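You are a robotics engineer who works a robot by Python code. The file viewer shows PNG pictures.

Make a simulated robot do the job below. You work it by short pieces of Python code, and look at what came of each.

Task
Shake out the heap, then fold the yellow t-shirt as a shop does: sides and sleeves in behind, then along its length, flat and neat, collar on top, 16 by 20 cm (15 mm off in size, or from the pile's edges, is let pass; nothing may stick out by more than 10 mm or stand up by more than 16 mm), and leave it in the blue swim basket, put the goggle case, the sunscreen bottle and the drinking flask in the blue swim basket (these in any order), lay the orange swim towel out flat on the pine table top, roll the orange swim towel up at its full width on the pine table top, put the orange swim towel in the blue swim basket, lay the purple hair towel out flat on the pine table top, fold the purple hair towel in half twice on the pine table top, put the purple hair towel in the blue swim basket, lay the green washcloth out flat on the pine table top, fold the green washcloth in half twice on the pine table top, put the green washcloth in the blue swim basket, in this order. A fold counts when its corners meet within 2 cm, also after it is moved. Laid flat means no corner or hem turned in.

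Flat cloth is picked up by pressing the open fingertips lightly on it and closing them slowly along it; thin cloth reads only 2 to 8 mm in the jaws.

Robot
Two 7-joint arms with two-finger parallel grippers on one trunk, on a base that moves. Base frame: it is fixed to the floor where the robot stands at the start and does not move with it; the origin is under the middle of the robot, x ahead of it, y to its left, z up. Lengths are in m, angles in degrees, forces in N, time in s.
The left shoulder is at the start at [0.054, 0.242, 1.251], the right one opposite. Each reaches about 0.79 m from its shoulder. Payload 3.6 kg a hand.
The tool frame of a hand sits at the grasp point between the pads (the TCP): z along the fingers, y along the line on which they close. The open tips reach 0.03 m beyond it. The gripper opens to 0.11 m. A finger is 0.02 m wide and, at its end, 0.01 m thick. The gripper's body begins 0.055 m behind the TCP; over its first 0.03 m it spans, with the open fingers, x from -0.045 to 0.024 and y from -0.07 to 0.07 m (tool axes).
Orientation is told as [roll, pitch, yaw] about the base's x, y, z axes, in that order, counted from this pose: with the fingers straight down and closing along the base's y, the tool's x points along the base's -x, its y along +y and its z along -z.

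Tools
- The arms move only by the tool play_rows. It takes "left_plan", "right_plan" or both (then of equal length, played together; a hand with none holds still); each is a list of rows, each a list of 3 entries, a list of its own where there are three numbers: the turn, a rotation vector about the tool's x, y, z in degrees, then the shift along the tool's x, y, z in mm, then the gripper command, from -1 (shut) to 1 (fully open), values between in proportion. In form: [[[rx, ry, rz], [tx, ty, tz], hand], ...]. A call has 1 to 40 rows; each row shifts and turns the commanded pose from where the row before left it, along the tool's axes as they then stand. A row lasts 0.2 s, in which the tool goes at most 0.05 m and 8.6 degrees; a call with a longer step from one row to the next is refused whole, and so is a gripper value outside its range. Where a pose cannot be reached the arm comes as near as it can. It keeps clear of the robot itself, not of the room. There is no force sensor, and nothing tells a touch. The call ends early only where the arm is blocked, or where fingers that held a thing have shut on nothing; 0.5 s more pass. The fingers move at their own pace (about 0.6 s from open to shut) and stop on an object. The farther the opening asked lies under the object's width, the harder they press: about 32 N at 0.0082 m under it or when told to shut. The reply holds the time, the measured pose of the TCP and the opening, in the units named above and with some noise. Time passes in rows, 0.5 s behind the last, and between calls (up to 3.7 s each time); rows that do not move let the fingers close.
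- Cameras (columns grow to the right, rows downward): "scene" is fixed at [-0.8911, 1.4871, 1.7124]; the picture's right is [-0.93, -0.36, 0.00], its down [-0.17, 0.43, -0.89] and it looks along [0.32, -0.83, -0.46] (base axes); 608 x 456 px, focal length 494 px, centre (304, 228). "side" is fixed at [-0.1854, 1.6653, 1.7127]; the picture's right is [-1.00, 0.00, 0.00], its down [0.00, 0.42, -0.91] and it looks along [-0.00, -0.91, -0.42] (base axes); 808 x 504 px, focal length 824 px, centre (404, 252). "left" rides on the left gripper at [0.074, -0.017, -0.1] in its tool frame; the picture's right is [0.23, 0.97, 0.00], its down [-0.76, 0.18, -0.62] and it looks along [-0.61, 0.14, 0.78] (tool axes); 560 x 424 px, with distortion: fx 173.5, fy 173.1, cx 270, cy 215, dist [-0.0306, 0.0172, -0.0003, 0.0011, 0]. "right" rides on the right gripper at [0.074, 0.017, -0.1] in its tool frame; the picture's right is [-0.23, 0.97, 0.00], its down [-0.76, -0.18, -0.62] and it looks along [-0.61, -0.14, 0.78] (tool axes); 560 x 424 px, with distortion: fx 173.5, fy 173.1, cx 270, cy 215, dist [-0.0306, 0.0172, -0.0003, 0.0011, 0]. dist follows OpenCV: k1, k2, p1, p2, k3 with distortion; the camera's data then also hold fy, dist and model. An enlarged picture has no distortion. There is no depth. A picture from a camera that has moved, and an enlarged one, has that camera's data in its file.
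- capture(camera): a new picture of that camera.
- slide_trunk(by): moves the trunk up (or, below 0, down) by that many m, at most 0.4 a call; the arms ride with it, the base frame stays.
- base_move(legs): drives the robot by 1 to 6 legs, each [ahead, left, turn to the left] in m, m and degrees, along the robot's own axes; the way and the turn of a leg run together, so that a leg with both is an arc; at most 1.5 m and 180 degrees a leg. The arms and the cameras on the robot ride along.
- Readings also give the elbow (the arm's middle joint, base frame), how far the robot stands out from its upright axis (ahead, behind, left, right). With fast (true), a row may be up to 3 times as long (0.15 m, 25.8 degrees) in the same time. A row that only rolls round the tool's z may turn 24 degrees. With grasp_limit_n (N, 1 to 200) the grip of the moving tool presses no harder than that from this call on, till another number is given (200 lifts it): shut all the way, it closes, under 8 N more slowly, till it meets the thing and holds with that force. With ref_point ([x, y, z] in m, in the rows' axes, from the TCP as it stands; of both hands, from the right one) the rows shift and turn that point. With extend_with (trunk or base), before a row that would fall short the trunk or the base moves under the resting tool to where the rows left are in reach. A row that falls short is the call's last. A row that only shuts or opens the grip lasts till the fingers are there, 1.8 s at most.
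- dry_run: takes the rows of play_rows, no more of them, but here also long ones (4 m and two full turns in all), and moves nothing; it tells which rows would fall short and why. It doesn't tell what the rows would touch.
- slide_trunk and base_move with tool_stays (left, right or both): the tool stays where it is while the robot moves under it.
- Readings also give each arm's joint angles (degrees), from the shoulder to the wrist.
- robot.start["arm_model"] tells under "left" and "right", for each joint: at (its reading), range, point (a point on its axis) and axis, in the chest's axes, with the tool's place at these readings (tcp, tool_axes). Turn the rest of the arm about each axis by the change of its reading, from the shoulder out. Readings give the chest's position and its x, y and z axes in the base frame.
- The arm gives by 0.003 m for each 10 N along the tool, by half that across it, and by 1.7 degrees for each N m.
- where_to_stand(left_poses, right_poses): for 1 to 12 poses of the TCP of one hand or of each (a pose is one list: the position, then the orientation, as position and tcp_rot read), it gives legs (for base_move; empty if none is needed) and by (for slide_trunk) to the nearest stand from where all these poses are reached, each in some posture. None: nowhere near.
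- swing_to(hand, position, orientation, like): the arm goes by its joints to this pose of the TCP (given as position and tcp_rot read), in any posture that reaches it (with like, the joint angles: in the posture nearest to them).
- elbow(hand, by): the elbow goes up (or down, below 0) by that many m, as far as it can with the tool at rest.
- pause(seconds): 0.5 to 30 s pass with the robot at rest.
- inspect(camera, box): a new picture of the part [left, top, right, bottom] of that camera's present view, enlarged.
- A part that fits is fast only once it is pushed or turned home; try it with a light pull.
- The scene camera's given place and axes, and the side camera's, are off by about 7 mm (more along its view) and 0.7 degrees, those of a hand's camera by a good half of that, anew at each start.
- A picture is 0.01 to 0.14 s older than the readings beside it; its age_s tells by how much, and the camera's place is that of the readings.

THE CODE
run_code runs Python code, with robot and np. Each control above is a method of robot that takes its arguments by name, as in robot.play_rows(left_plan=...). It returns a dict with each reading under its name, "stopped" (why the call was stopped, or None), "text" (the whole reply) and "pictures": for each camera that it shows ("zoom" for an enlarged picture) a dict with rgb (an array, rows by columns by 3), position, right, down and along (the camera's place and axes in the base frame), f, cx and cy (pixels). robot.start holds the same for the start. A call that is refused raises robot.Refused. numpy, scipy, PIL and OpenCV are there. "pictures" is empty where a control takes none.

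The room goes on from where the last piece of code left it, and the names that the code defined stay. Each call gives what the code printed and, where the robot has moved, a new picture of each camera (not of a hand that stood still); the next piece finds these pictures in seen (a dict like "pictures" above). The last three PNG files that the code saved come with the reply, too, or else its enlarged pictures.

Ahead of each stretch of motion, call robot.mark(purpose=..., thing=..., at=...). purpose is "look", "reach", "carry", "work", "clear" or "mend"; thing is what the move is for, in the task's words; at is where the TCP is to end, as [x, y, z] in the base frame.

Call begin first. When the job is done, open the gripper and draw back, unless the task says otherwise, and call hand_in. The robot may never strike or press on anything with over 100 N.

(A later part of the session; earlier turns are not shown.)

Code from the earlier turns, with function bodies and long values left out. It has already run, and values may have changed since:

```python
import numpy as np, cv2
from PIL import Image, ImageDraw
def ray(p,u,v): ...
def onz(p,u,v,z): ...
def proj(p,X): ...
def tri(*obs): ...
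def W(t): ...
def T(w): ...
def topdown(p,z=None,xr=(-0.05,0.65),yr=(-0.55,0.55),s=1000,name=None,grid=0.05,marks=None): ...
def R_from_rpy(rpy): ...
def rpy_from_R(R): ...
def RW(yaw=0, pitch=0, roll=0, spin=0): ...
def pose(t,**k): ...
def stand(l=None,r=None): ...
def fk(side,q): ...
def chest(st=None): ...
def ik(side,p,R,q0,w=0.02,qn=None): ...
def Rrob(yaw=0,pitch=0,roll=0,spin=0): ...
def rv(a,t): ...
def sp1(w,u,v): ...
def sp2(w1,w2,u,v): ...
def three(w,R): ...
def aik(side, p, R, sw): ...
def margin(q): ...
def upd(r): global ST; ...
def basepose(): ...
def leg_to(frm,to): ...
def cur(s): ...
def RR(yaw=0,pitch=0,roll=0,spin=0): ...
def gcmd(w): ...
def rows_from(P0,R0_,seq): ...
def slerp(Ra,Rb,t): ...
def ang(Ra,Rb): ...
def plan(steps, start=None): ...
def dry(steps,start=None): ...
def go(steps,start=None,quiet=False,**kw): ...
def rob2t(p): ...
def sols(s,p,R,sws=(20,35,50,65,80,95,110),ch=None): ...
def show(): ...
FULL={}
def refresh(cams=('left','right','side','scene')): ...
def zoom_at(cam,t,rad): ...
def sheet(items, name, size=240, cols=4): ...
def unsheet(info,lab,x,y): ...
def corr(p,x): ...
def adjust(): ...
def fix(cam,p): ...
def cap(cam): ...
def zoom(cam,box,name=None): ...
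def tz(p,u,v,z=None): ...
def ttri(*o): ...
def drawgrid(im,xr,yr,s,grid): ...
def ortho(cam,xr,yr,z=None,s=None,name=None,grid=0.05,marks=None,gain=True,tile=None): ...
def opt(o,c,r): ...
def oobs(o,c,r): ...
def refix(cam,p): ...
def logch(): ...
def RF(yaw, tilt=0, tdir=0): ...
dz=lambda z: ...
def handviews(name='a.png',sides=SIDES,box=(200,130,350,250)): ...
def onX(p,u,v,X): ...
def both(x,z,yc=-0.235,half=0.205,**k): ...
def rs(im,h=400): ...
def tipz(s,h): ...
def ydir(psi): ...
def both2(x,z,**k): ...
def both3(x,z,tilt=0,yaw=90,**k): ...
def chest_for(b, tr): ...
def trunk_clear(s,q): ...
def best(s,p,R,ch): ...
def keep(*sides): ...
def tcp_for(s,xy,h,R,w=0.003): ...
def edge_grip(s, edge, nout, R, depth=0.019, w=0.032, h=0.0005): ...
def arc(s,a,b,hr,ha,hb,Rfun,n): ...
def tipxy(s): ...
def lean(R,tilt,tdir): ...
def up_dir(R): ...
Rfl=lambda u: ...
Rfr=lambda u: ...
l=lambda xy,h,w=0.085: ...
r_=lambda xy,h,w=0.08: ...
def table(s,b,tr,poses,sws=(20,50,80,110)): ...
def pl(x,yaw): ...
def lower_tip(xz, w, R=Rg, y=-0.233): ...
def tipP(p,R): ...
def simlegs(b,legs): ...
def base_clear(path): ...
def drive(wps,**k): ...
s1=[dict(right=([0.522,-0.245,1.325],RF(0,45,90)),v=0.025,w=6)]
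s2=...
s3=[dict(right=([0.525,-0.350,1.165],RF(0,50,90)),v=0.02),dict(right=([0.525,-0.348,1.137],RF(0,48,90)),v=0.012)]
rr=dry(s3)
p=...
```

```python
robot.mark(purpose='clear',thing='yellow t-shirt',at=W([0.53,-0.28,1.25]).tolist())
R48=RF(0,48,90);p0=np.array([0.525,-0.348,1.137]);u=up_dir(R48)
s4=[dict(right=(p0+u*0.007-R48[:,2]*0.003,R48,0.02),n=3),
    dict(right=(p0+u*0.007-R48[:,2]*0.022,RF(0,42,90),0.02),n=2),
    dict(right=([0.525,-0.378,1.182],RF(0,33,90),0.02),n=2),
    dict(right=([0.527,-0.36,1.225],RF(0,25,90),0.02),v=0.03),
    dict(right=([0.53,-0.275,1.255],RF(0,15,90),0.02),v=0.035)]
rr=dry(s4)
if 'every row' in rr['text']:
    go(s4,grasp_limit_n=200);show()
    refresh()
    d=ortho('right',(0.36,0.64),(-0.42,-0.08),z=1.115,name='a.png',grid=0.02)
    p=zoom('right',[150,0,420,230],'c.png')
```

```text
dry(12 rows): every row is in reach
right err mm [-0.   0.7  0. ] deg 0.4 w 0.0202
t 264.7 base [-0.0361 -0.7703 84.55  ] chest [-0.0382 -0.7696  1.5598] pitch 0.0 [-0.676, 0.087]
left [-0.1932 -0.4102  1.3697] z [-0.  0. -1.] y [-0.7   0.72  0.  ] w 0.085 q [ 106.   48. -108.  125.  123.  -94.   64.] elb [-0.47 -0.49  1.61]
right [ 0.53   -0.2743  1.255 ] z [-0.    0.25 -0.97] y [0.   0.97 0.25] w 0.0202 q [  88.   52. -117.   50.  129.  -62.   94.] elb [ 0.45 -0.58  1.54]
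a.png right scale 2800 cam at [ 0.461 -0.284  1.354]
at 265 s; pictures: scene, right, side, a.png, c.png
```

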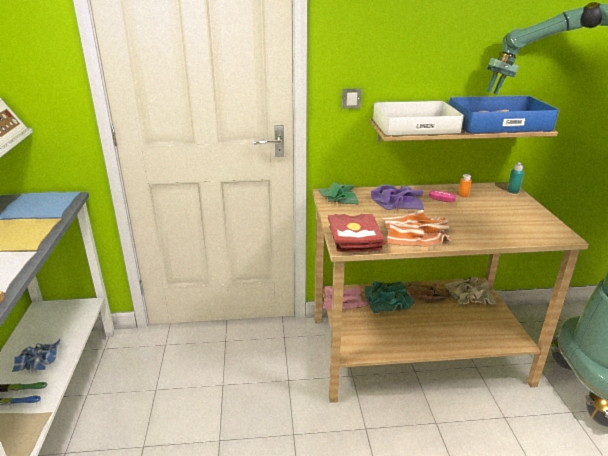

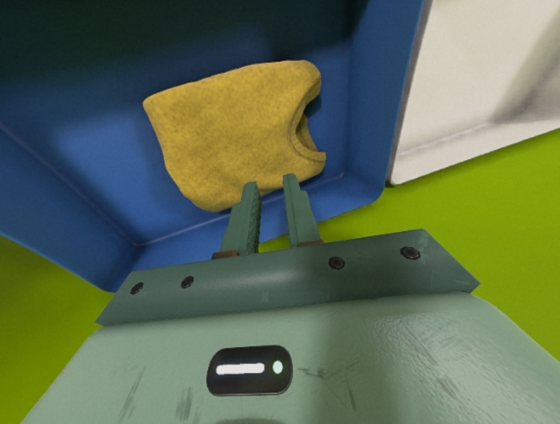

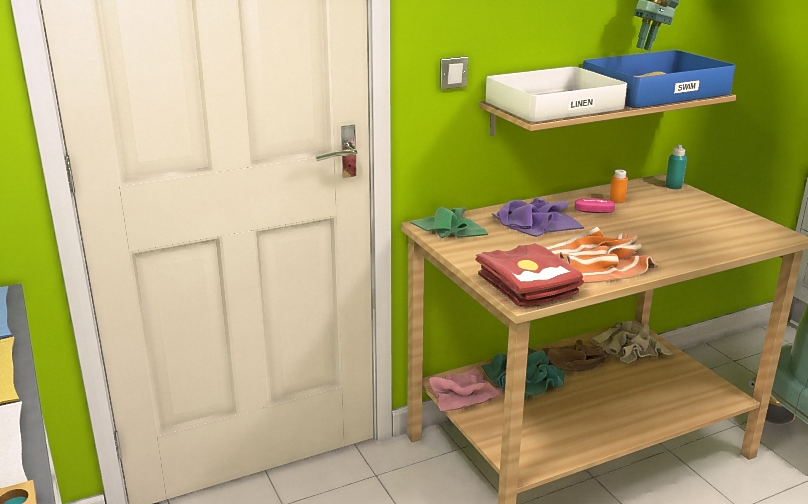

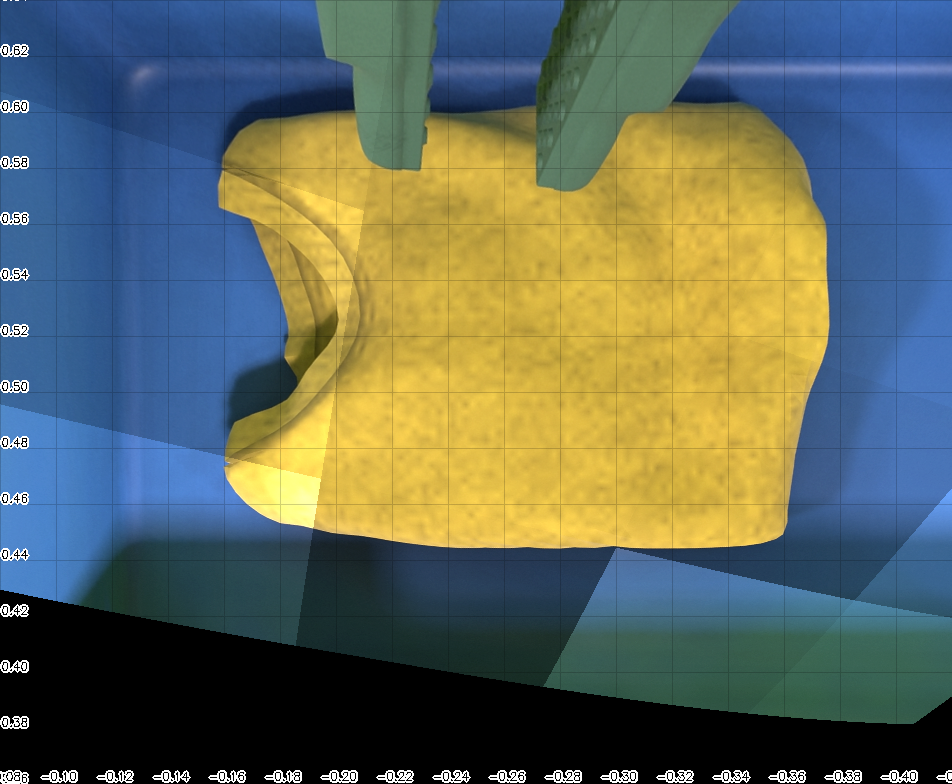

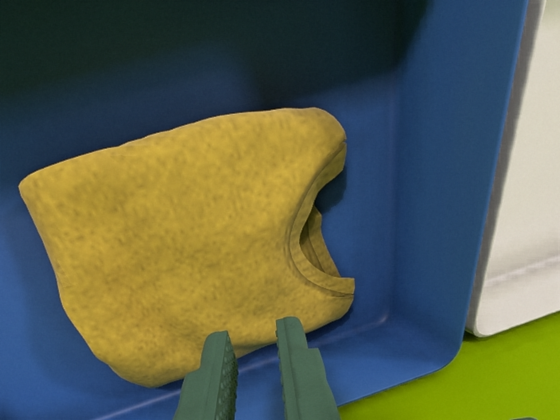

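```python
pA=zoom('right',[125,40,345,225],'c.png')
ps=zoom_at('side',[0.53,-0.28,1.17],0.10);Image.fromarray(ps['rgb']).save('a.png')
pc=zoom_at('scene',[0.53,-0.28,1.17],0.10);Image.fromarray(pc['rgb']).save('b.png')
print(T(ps['position']),T(pc['position']))
```

```text
[-1.4012  1.4782  1.7145] [-1.5434  0.7489  1.7097]
at 265 s; pictures: c.png, a.png, b.png
```

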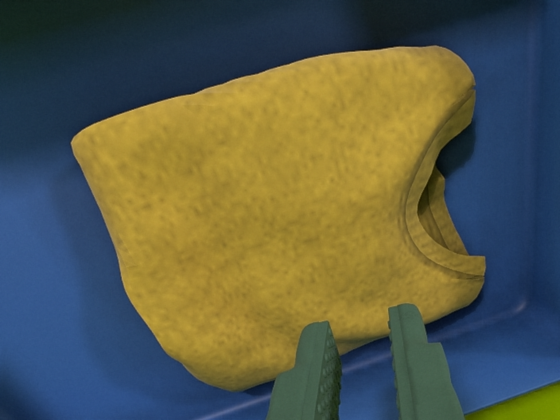

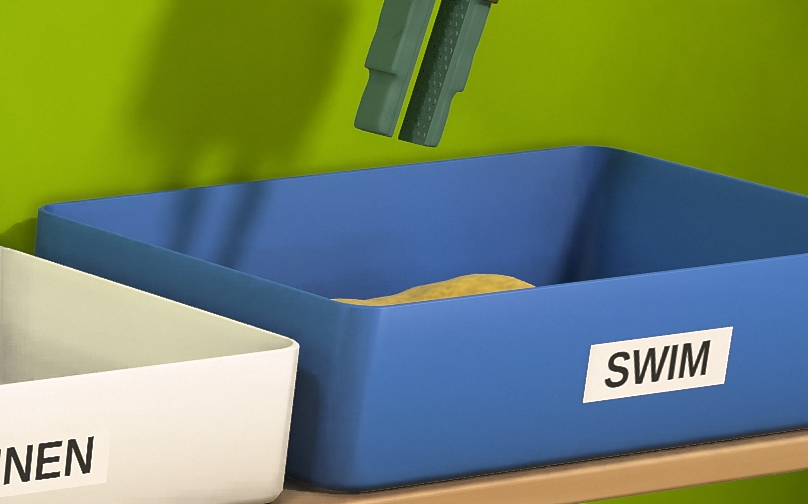

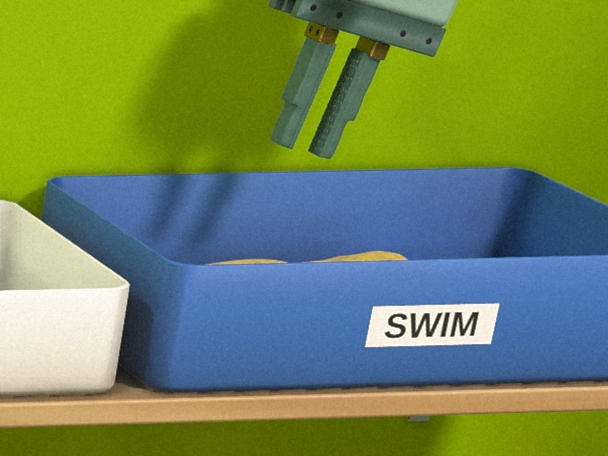

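```python
def onX(p,u,v,X):
    a=tz(p,u,v,1.0);b=T(p['position']);t=(X-b[0])/(a[0]-b[0]);return b+(a-b)*t
for X in (0.56,0.575,0.59):
    print(X,[onX(ps,u,v,X).round(3) for u,v in [(335,298),(365,299),(420,286),(470,274),(510,276),(533,286)]])
    print(X,[onX(pc,u,v,X).round(3) for u,v in [(210,263),(245,259),(285,261),(320,260),(350,255),(380,251),(405,256)]])
print('rim',onX(pc,300,263,0.372),onX(pc,300,172,0.628))
```

```text
0.56 [array([ 0.56 , -0.263,  1.143]), array([ 0.56 , -0.283,  1.141]), array([ 0.56 , -0.319,  1.144]), array([ 0.56 , -0.351,  1.148]), array([ 0.56 , -0.379,  1.144]), array([ 0.56 , -0.396,  1.137])]
0.56 [array([ 0.56 , -0.224,  1.142]), array([ 0.56 , -0.251,  1.144]), array([ 0.56 , -0.282,  1.142]), array([ 0.56 , -0.309,  1.142]), array([ 0.56 , -0.331,  1.146]), array([ 0.56 , -0.354,  1.148]), array([ 0.56 , -0.374,  1.144])]
0.575 [array([ 0.575, -0.276,  1.139]), array([ 0.575, -0.296,  1.137]), array([ 0.575, -0.332,  1.14 ]), array([ 0.575, -0.365,  1.143]), array([ 0.575, -0.393,  1.14 ]), array([ 0.575, -0.41 ,  1.133])]
0.575 [array([ 0.575, -0.231,  1.138]), array([ 0.575, -0.258,  1.14 ]), array([ 0.575, -0.289,  1.138]), array([ 0.575, -0.316,  1.138]), array([ 0.575, -0.339,  1.142]), array([ 0.575, -0.362,  1.144]), array([ 0.575, -0.382,  1.14 ])]
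0.59 [array([ 0.59 , -0.29 ,  1.135]), array([ 0.59 , -0.31 ,  1.132]), array([ 0.59 , -0.346,  1.136]), array([ 0.59 , -0.379,  1.139]), array([ 0.59 , -0.407,  1.135]), array([ 0.59 , -0.424,  1.128])]
0.59 [array([ 0.59 , -0.238,  1.134]), array([ 0.59 , -0.265,  1.136]), array([ 0.59 , -0.297,  1.134]), array([ 0.59 , -0.324,  1.134]), array([ 0.59 , -0.347,  1.138]), array([ 0.59, -0.37,  1.14]), array([ 0.59 , -0.39 ,  1.136])]
rim [ 0.372  -0.2006  1.1913] [ 0.628  -0.3144  1.1915]
at 265 s; pictures: none, as the robot has not moved
```

```python
def tiles(cam,box,nu=2,nv=2):
    out=[];us=np.linspace(box[0],box[2],nu+1);vs=np.linspace(box[1],box[3],nv+1)
    for i in range(nu):
        for j in range(nv): out.append(zoom(cam,[max(0,us[i]-6),max(0,vs[j]-6),min(560,us[i+1]+6),min(424,vs[j+1]+6)]))
    return out
V1=[pA]
robot.mark(purpose='work',thing='yellow t-shirt',at=W([0.525,-0.335,1.15]).tolist())
s5=[dict(right=([0.525,-0.31,1.225],RF(90,8,90),0.095),w=8.4)]
rr=dry(s5)
if 'every row' in rr['text']:
    go(s5);show();refresh()
    pB=zoom('right',[150,40,410,260],'c.png')
```

```text
dry(11 rows): every row is in reach
right err mm [ 0.7 -1.1 -0.8] deg 0.5 w 0.095
t 267.4 base [-0.0361 -0.7703 84.55  ] chest [-0.0375 -0.7707  1.563 ] pitch 0.0 [-0.676, 0.087]
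left [-0.1927 -0.4112  1.3701] z [-0.  0. -1.] y [-0.7   0.71  0.  ] w 0.085 q [ 105.   48. -108.  125.  122.  -94.   64.] elb [-0.47 -0.49  1.61]
right [ 0.5257 -0.3111  1.2242] z [ 0.    0.14 -0.99] y [-1.   -0.01 -0.01] w 0.095 q [  80.   56. -105.   55.  119.  -69.   11.] elb [ 0.46 -0.6   1.52]
at 267 s; pictures: scene, right, side, c.png
```

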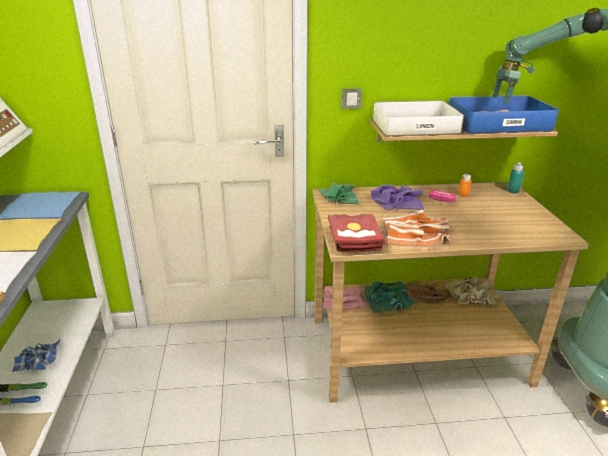

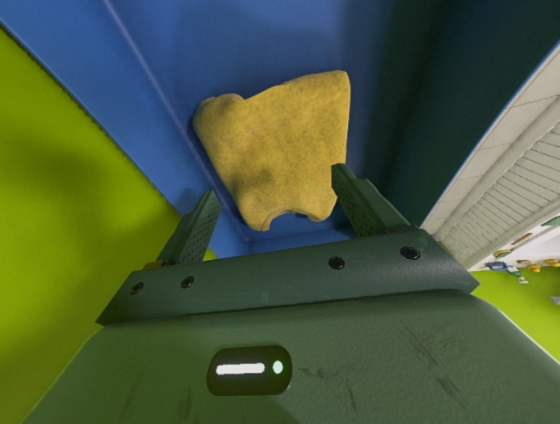

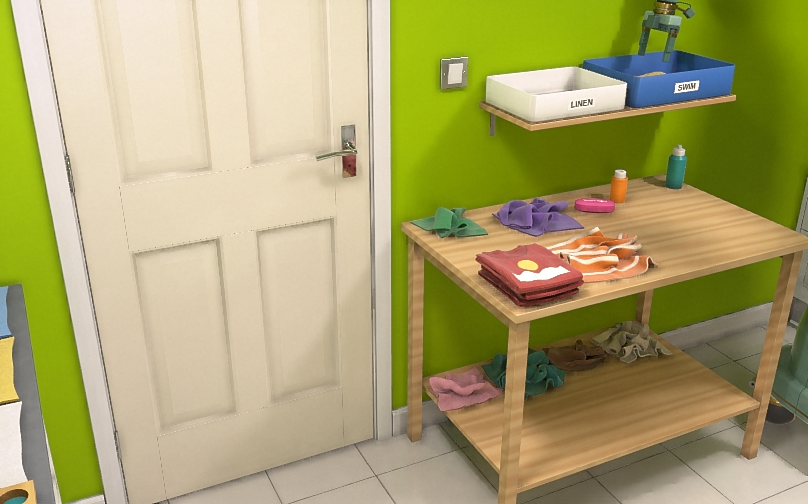

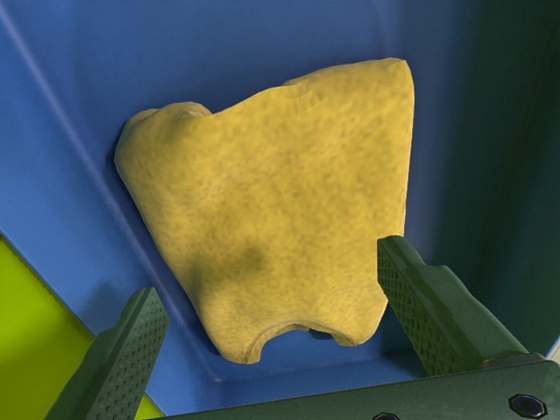

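```python
from scipy.ndimage import map_coordinates,gaussian_filter,uniform_filter,median_filter
def warp(p,X,Y,z,gray=True):
    P=W(np.stack([X.ravel(),Y.ravel(),np.broadcast_to(z,X.shape).ravel()],1));a=proj(p,P)-0.5
    if gray:
        g=p.setdefault('_g',p['rgb'].astype(np.float32).mean(2))
        return map_coordinates(g,[a[:,1],a[:,0]],order=1,cval=0).reshape(X.shape)
    return np.stack([map_coordinates(p['rgb'][:,:,k].astype(np.float32),[a[:,1],a[:,0]],order=1,cval=0).reshape(X.shape) for k in range(3)],-1)
def yellow(im): return (im[...,0]>1.5*im[...,2])&(im[...,0]>im[...,1]*0.98)&(im[...,0]>50)
def sweep(pa,pb,xr,yr,zs,s=1000,win=7,mask=yellow,off=(0,0)):
    h=int(round((xr[1]-xr[0])*s));w=int(round((yr[1]-yr[0])*s))
    X,Y=np.meshgrid(xr[1]-(np.arange(h)+.5)/s,yr[1]-(np.arange(w)+.5)/s,indexing='ij')
    C=[]
    for z in zs:
        ia=warp(pa,X,Y,z,False);ib=warp(pb,X+off[0],Y+off[1],z,False)
        m=(mask(ia)&mask(ib)).astype(np.float32)
        def hp(i):
            g=np.log(i[...,:2].mean(2)+5);mm=mask(i).astype(np.float32)
            g1=gaussian_filter(g*mm,0.8)/(gaussian_filter(mm,0.8)+1e-6);g2=gaussian_filter(g*mm,3.5)/(gaussian_filter(mm,3.5)+1e-6)
            return np.clip(g1-g2,-0.05,0.05)*m
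        a=hp(ia);b=hp(ib)
        c=gaussian_filter(a*b,win/1.5)/np.sqrt(gaussian_filter(a*a,win/1.5)*gaussian_filter(b*b,win/1.5)+1e-12)
        C.append(np.where(m>0,c,-1))
    C=np.array(C);k=C.argmax(0);return X,Y,np.array(zs)[k],C.max(0)
def hshow(X,Y,Z,Q,z0,name,q=0.45,rng=0.05):
    v=np.clip((Z-z0)/rng,0,1);im=cv2.applyColorMap((v*255).astype(np.uint8),cv2.COLORMAP_JET)[...,::-1].copy();im[Q<q]=40
    k=4;im=cv2.resize(im,None,fx=k,fy=k,interpolation=cv2.INTER_NEAREST)
    for i in range(7,X.shape[0],15):
        for j in range(7,X.shape[1],15):
            if Q[i,j]>=q: cv2.putText(im,'%d'%round((Z[i,j]-z0)*1000),(j*k-10,i*k+5),cv2.FONT_HERSHEY_SIMPLEX,0.5,(0,0,0),2)
    s=1/abs(X[0,0]-X[1,0]);xr=(X[-1,0]-.5/s,X[0,0]+.5/s);yr=(Y[0,-1]-.5/s,Y[0,0]+.5/s)
    im=drawgrid(im,xr,yr,s*k,0.02);Image.fromarray(im).save(name)
ZB=1.104
Xg,Yg,Zg,Qg=sweep(pA,pB,(0.43,0.62),(-0.39,-0.14),np.arange(1.104,1.165,0.001))
hshow(Xg,Yg,Zg,Qg,ZB,'a.png');print(np.percentile(Qg[Qg>0],[10,50,90]))
```

```text
[0.3001 0.6183 0.7882]
at 267 s; pictures: a.png
```

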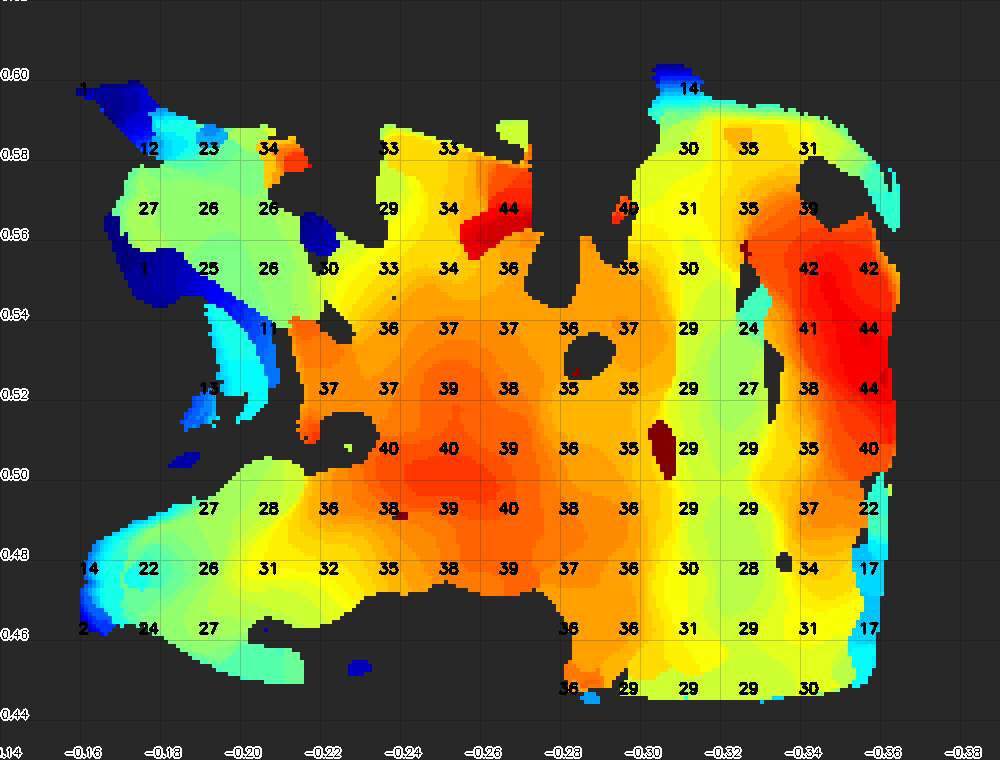

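```python
R90=RF(90,0,90)
robot.mark(purpose='work',thing='yellow t-shirt',at=W([0.535,-0.346,1.139]).tolist())
go([dict(right=([0.535,-0.346,1.192],R90,0.028),n=3),dict(right=([0.535,-0.346,1.139],R90,0.028),v=0.018)])
go([dict(right=([0.536,-0.346,1.1385],R90,0.05),n=3,slow=True)],start=keep('right'))
pm=zoom('right',[150,40,410,260],'b.png')
go([dict(right=([0.536,-0.346,1.19],R90,0.05),v=0.03),dict(right=([0.525,-0.29,1.21],R90,0.075),v=0.03)],start=keep('right'))
refresh()
pC=zoom('right',[150,20,410,240],'c.png')
```

```text
right err mm [-1.   0.7  2.6] deg 0.3 w 0.0284
right err mm [-1.6  1.6  2.3] deg 0.3 w 0.049
right err mm [-0.2  0.5 -0.5] deg 0.3 w 0.0745
at 272 s; pictures: scene, right, side, b.png, c.png
```

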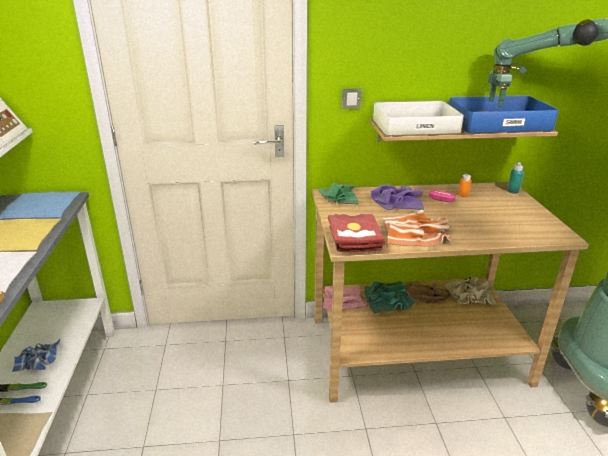

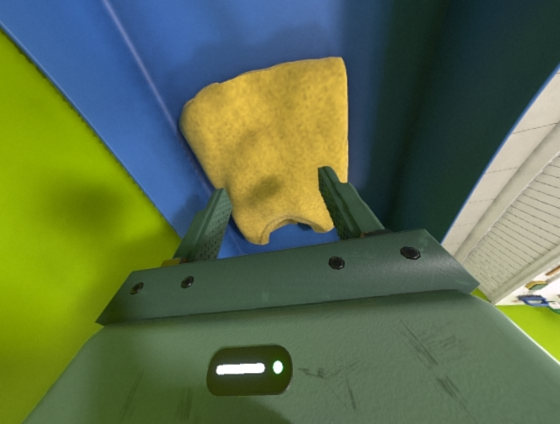

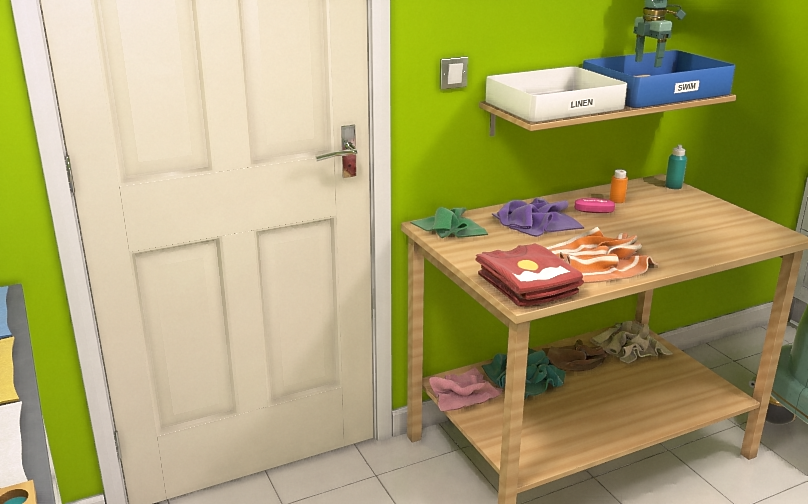

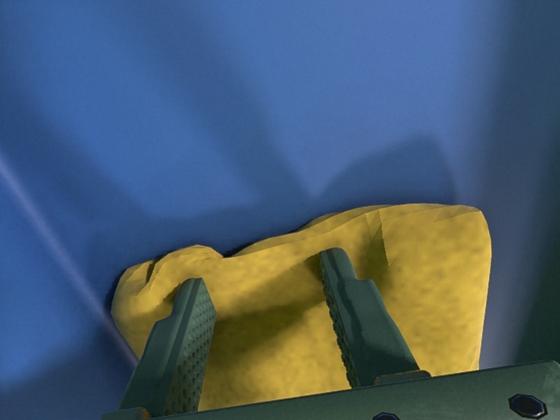

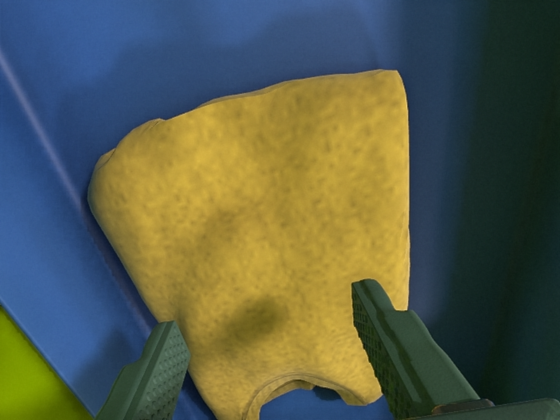

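```python
pC=zoom('right',[150,35,410,255])
ps=zoom_at('side',[0.53,-0.28,1.17],0.10);pc=zoom_at('scene',[0.53,-0.28,1.17],0.10)
Image.fromarray(np.vstack([ps['rgb'][200:380,150:758],pc['rgb'][180:360]])).save('b.png')
d=ortho('right',(0.42,0.63),(-0.40,-0.13),z=1.128,name='a.png',grid=0.02,tile=1)
```

```text
a.png right scale 3700 cam at [ 0.51  -0.36   1.307]
at 272 s; pictures: b.png, a.png
```

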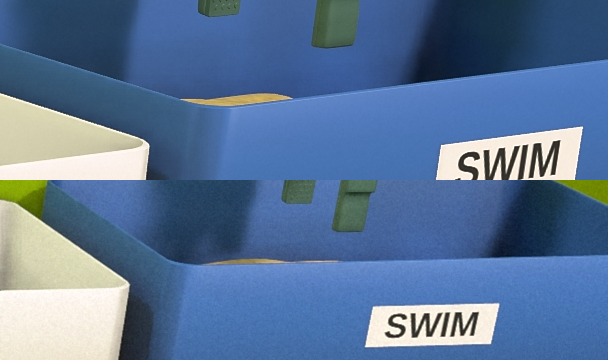

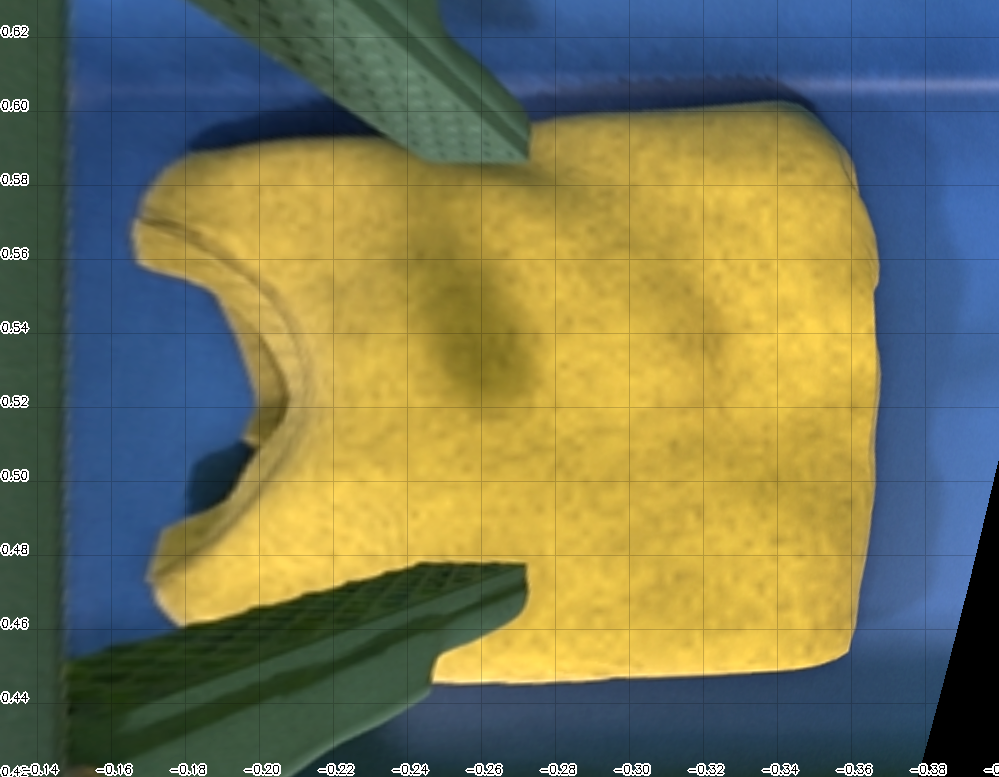

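```python
robot.mark(purpose='work',thing='yellow t-shirt',at=W([0.521,-0.205,1.142]).tolist())
def pat(c,w0,w1,zp,R=R90,zu=1.188):
    return [dict(right=([c[0],c[1],zu],R,w0),n=2,v=0.03),dict(right=([c[0],c[1],zp],R,w0),v=0.018),dict(right=([c[0],c[1],zp-0.0005],R,w1),n=4,slow=True),dict(right=([c[0],c[1],zp+0.001],R,w1),n=1),dict(right=([c[0],c[1],zu],R,w1),v=0.03)]
s6=pat((0.521,-0.262),0.075,0.091,1.142)+pat((0.522,-0.208),0.078,0.096,1.1415)+[dict(right=([0.525,-0.26,1.25],RF(70,5,90),0.096),v=0.03)]
rr=dry(s6)
if 'every row' in rr['text']:
    go(s6[:3]);go(s6[3:8],start=keep('right'));go(s6[8:],start=keep('right'));show()
    refresh()
    pD=zoom('right',[150,35,410,255],'c.png')
    d=ortho('right',(0.42,0.63),(-0.40,-0.13),z=1.128,name='a.png',grid=0.02,tile=1)
    ps=zoom_at('side',[0.53,-0.28,1.17],0.10);pc=zoom_at('scene',[0.53,-0.28,1.17],0.10)
    Image.fromarray(np.vstack([ps['rgb'][200:380,150:758],pc['rgb'][180:360]])).save('b.png')
```

```text
dry(27 rows): right hand would fall short: row 1, 2, 3, 4, 5, 13, 14, 15, 16, 17 (row 1: the arm is stretched; short by 0.016 m and 0.0 degrees; another posture of the arm reaches the last pose; with extend_with the robot looks for a place from which the rows are in reach)
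at 272 s; pictures: scene, side
```

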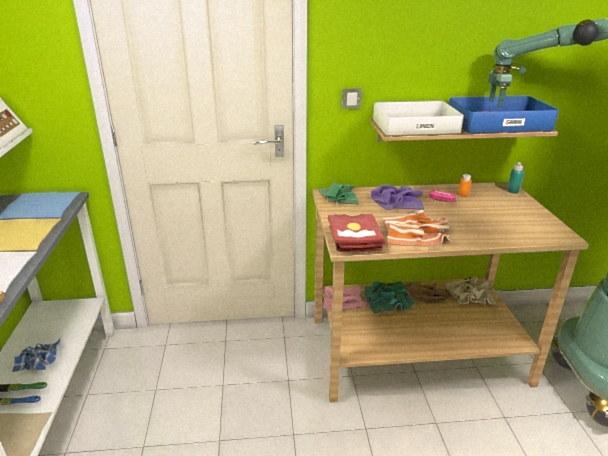

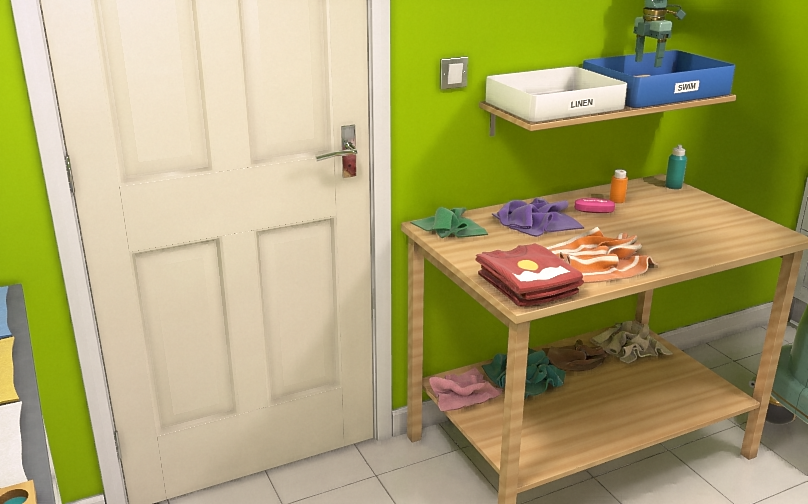

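```python
b=basepose()
def RU(d,pitch): return RF(d+180,pitch,d)   # camera on top, tips toward direction d
def RD(d,pitch): return RF(d,pitch,d)       # camera underneath
print(RU(0,45)[:,0],RD(0,45)[:,0],RD(90,45)[:,0])
for tr in (1.45,1.38,1.30):
    table('right',b,tr,[('pat',[0.522,-0.208,1.142],R90),('pat10',[0.522,-0.208,1.142],RF(90,12,90)),
      ('flaskD',[0.505,-0.445,0.868],RD(70,40)),('outD',[0.50,-0.58,0.9],RD(70,40)),('midD',[0.53,-0.58,1.15],RD(70,40)),('upD',[0.55,-0.57,1.32],RD(70,40)),('putD',[0.583,-0.45,1.205],RD(55,40)),
      ('flaskU',[0.505,-0.445,0.868],RU(70,40)),('putU',[0.583,-0.45,1.205],RU(55,40))],sws=(20,35,50,65,80))
```

```text
[ 0.7071 -0.      0.7071] [-0.7071 -0.     -0.7071] [-0.     -0.7071 -0.7071]
base [-0.0361 -0.7703 84.55  ] 1.45 shoulder [ 0.21 -0.77  1.45]
   pat []
   pat10 []
   flaskD [(20, 44, 47, -31, -15), (35, 51, 44, -25, -2), (50, 58, 37, -20, 17), (65, 58, 23, -16, 43), (80, 58, 1, -14, 78)]
   outD [(20, 34, 59, -42, -27), (35, 37, 56, -32, -16), (50, 33, 48, -24, 0), (65, 32, 29, -17, 27), (80, 32, -5, -15, 72)]
   midD [(20, 19, 76, -94, 13), (35, 19, 74, -80, 17), (50, 17, 71, -67, 22), (65, 4, 66, -54, 29)]
   upD [(20, 15, 107, -125, 47), (35, 15, 103, -106, 42), (50, 7, 101, -88, 39)]
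   putD [(20, 33, 62, -102, 44), (35, 33, 64, -93, 51), (50, 33, 65, -83, 57), (65, 31, 65, -72, 63), (80, 7, 63, -61, 70), (80, 14, 63, -61, 70)]
   flaskU [(20, 7, 47, -31, 165), (50, 9, 37, -20, -163), (65, 35, 23, -16, -137), (80, 58, 1, -14, -102)]
   putU [(20, 33, 62, -102, -136), (35, 33, 64, -93, -129), (50, 33, 65, -83, -123), (65, 31, 65, -72, -117), (80, 7, 63, -61, -110), (80, 14, 63, -61, -110)]
base [-0.0361 -0.7703 84.55  ] 1.38 shoulder [ 0.21 -0.76  1.38]
   pat []
   pat10 []
   flaskD [(20, 44, 43, -47, 1), (35, 53, 41, -40, 13), (50, 53, 36, -35, 29), (65, 55, 28, -30, 48), (80, 61, 16, -27, 71)]
   outD [(20, 33, 58, -54, -14), (35, 31, 55, -45, -4), (50, 26, 48, -35, 9), (65, 21, 35, -27, 30), (80, 18, 13, -23, 60)]
   midD [(20, 12, 89, -107, 27), (35, 12, 86, -91, 27), (50, 12, 83, -76, 29)]
   upD [(20, 17, 122, -130, 58), (35, 16, 116, -110, 49)]
   putD [(20, 29, 75, -116, 55), (35, 29, 76, -104, 59), (50, 29, 77, -92, 62), (50, 9, 77, -92, 62), (65, 16, 77, -78, 66), (65, 23, 77, -78, 66), (80, 29, 76, -65, 69)]
   flaskU [(35, 5, 41, -40, -167), (50, 21, 36, -35, -151), (65, 40, 28, -30, -132), (80, 61, 16, -27, -109)]
   putU [(20, 29, 75, -116, -125), (35, 29, 77, -104, -121), (50, 29, 77, -92, -118), (50, 9, 77, -92, -118), (65, 16, 77, -78, -115), (65, 23, 77, -78, -115), (80, 29, 76, -65, -111)]
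base [-0.0361 -0.7703 84.55  ] 1.3 shoulder [ 0.21 -0.75  1.3 ]
   pat []
   pat10 [(20, 31, 77, -119, 18), (35, 31, 89, -115, 19), (50, 31, 100, -109, 19), (65, 31, 112, -103, 17), (80, 31, 123, -97, 15)]
   flaskD [(20, 43, 48, -64, 12), (35, 43, 46, -56, 23), (50, 43, 42, -49, 35), (65, 43, 37, -42, 50), (80, 43, 28, -37, 69)]
   outD [(20, 26, 63, -70, -3), (35, 26, 60, -58, 5), (50, 19, 54, -47, 16), (65, 11, 44, -38, 30), (80, 3, 28, -30, 53)]
   midD [(20, 9, 107, -119, 43), (35, 9, 102, -100, 38), (50, 5, 99, -82, 35)]
   upD [(20, 20, 135, -130, 63), (20, 23, 135, -130, 63), (35, 23, 130, -109, 51)]
   putD [(20, 28, 93, -130, 68), (35, 28, 92, -114, 67), (35, 1, 92, -114, 67), (50, 28, 92, -98, 67), (50, 28, 92, -98, 67), (65, 28, 91, -83, 66), (80, 28, 91, -68, 66)]
   flaskU [(20, 4, 48, -64, -168), (35, 15, 46, -56, -157), (50, 27, 42, -49, -145), (65, 42, 37, -42, -130), (80, 43, 28, -37, -111)]
   putU [(20, 28, 93, -130, -112), (35, 28, 92, -114, -113), (35, 1, 92, -114, -113), (50, 28, 92, -98, -113), (50, 28, 92, -98, -113), (65, 28, 91, -83, -114), (80, 28, 91, -68, -114)]
at 272 s; pictures: none, as the robot has not moved
```

```python
robot.mark(purpose='work',thing='yellow t-shirt',at=W([0.527,-0.22,1.142]).tolist())
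upd(robot.slide_trunk(by=-0.13,tool_stays='right'));show()
def pat2(c,w0,w1,ztip,R,up=0.048,dx=0.0):
    low=lambda w:(np.array([[a,b_,0.03] for a in(-0.009,0.009) for b_ in(-w/2,w/2)])@R.T)[:,2].min()
    P=lambda x,z:np.array([x-R[0,2]*0.03,c[1]-R[1,2]*0.03,z-low(w0)])
    return [dict(right=(P(c[0],ztip+up),R,w0),n=2,v=0.03),dict(right=(P(c[0],ztip),R,w0),v=0.018),dict(right=(P(c[0]+dx,ztip-0.0005),R,w1),n=4,slow=True),dict(right=(P(c[0]+dx,ztip+0.001),R,w1),n=1),dict(right=(P(c[0]+dx,ztip+up),R,w1),v=0.03)]
s6=pat2((0.520,-0.260),0.075,0.090,1.111,RF(90,10,90),dx=0.005)+pat2((0.522,-0.205),0.078,0.096,1.1105,RF(90,20,90),dx=0.003)+[dict(right=([0.525,-0.27,1.25],RF(75,10,90),0.096),v=0.03)]
rr=dry(s6)
```

```text
t 274.5 base [-0.0361 -0.7703 84.55  ] chest [-0.037  -0.7653  1.4319] pitch 0.8 [-0.546, 0.217]
left [-0.1933 -0.4111  1.2405] z [-0.  0. -1.] y [-0.7   0.72  0.  ] w 0.085 q [ 107.   48. -109.  127.  123.  -94.   64.] elb [-0.47 -0.48  1.49]
right [ 0.5246 -0.2891  1.2103] z [ 0. -0. -1.] y [-1.    0.01 -0.  ] w 0.0745 q [  95.   50. -109.   46.  132.  -97.   19.] elb [ 0.44 -0.57  1.44]
dry(27 rows): every row is in reach
at 275 s; pictures: scene, left, side
```

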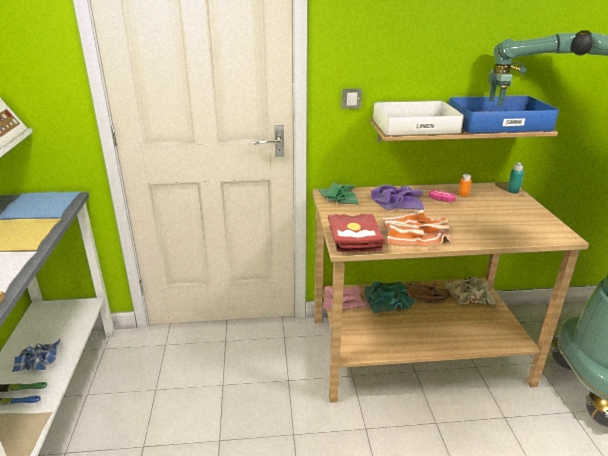

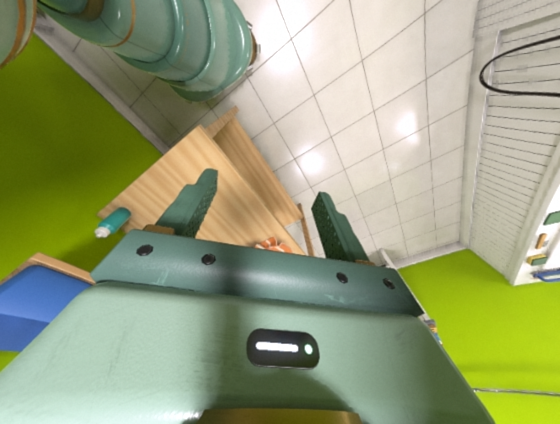

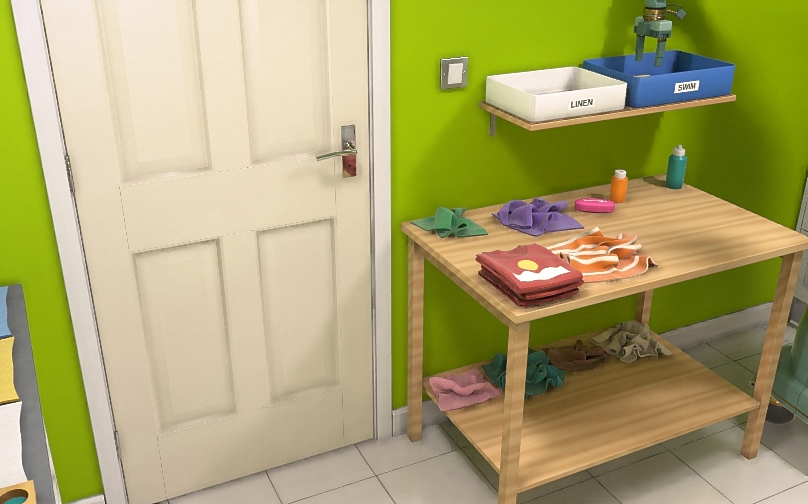

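```python
go(s6[:3]);go(s6[3:8],start=keep('right'));go(s6[8:],start=keep('right'));show()
refresh()
pD=zoom('right',[150,35,410,255],'c.png')
d=ortho('right',(0.42,0.63),(-0.40,-0.13),z=1.128,name='a.png',grid=0.02,tile=1)
ps=zoom_at('side',[0.53,-0.28,1.17],0.10);pc=zoom_at('scene',[0.53,-0.28,1.17],0.10)
Image.fromarray(np.vstack([ps['rgb'][200:380,150:758],pc['rgb'][180:360]])).save('b.png')
```

```text
right err mm [-1.4 -0.2  1.9] deg 0.5 w 0.0896
right err mm [-1.   0.5 -0.8] deg 0.5 w 0.0958
right err mm [-0.5  0.3 -1.1] deg 0.1 w 0.0958
t 281.3 base [-0.0361 -0.7703 84.55  ] chest [-0.0371 -0.7649  1.4321] pitch 0.8 [-0.546, 0.217]
left [-0.1935 -0.4108  1.2401] z [-0.  0. -1.] y [-0.7   0.72  0.  ] w 0.085 q [ 107.   48. -109.  127.  122.  -94.   64.] elb [-0.47 -0.48  1.49]
right [ 0.5245 -0.2697  1.2489] z [-0.    0.17 -0.98] y [-0.97  0.25  0.05] w 0.0958 q [ 100.   54. -108.   53.  128.  -90.   34.] elb [ 0.46 -0.59  1.46]
a.png right scale 3700 cam at [ 0.493 -0.349  1.334]
at 281 s; pictures: scene, right, side, c.png, a.png, b.png
```

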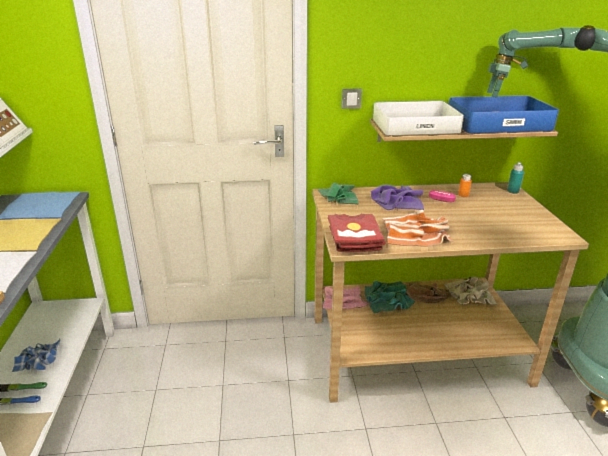

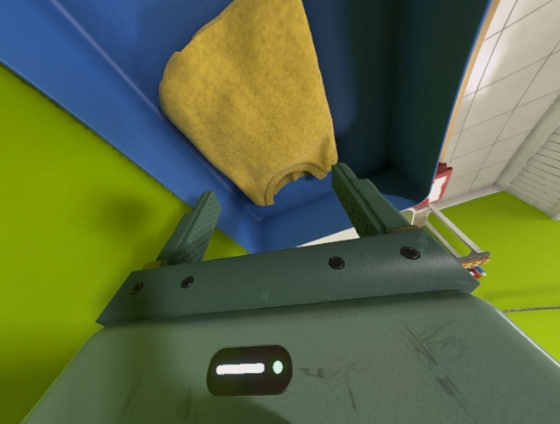

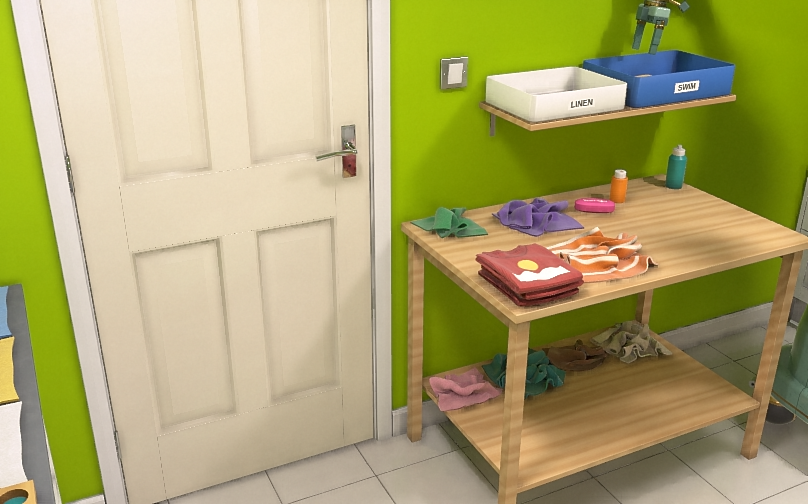

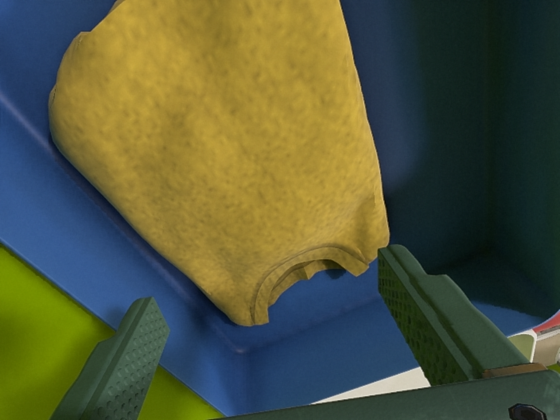

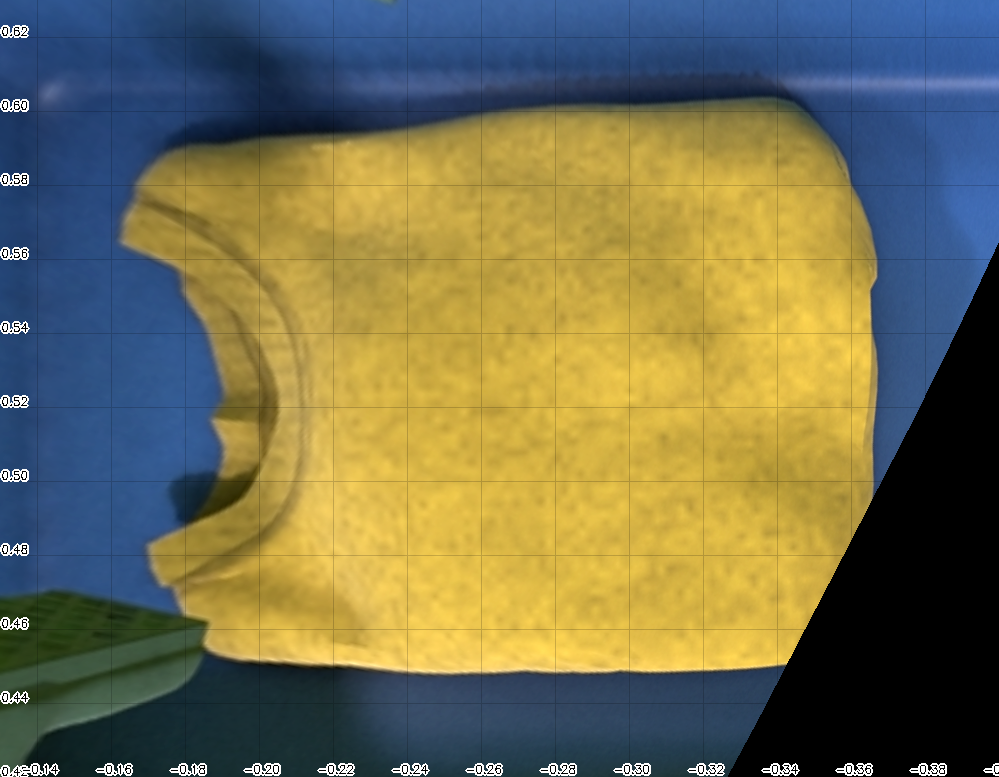

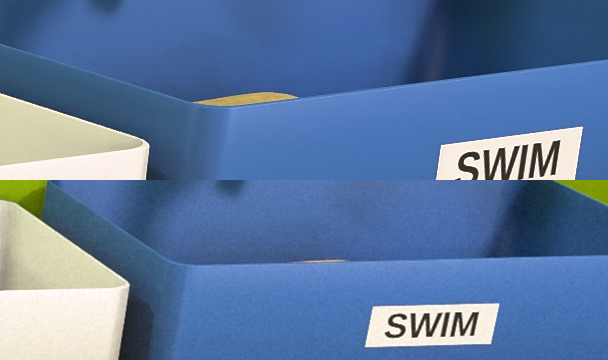

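```python
robot.mark(purpose='reach',thing='drinking flask',at=W([0.505,-0.445,0.863]).tolist())
Rf=RD(70,40)
s7=[dict(right=([0.515,-0.40,1.275],RD(70,8),0.085))]
s8=[dict(right=([0.49,-0.54,1.27],RD(70,25),0.085)),dict(right=([0.475,-0.585,1.2],Rf)),dict(right=([0.465,-0.58,0.96],Rf),v=0.048),dict(right=([0.473,-0.535,0.895],Rf))]
rr=dry(s7+s8+[dict(right=([0.505,-0.445,0.863],Rf))])
pD=zoom('right',[130,0,400,225])
go(s7);refresh()
pE=zoom('right',[140,20,400,240],'c.png')
d=ortho('right',(0.35,0.66),(-0.54,-0.10),z=1.191,name='b.png',grid=0.02,tile=1)
Xg,Yg,Zg,Qg=sweep(pD,pE,(0.43,0.62),(-0.39,-0.14),np.arange(1.104,1.165,0.001))
hshow(Xg,Yg,Zg,Qg,ZB,'a.png');print(np.percentile(Qg[Qg>0],[10,50,90]))
```

```text
dry(22 rows): every row is in reach
right err mm [ 0.8 -0.6  0.7] deg 0.2 w 0.0846
b.png right scale 2200 cam at [ 0.474 -0.473  1.363]
[0.4988 0.8968 0.9564]
at 283 s; pictures: scene, right, side, c.png, b.png, a.png
```

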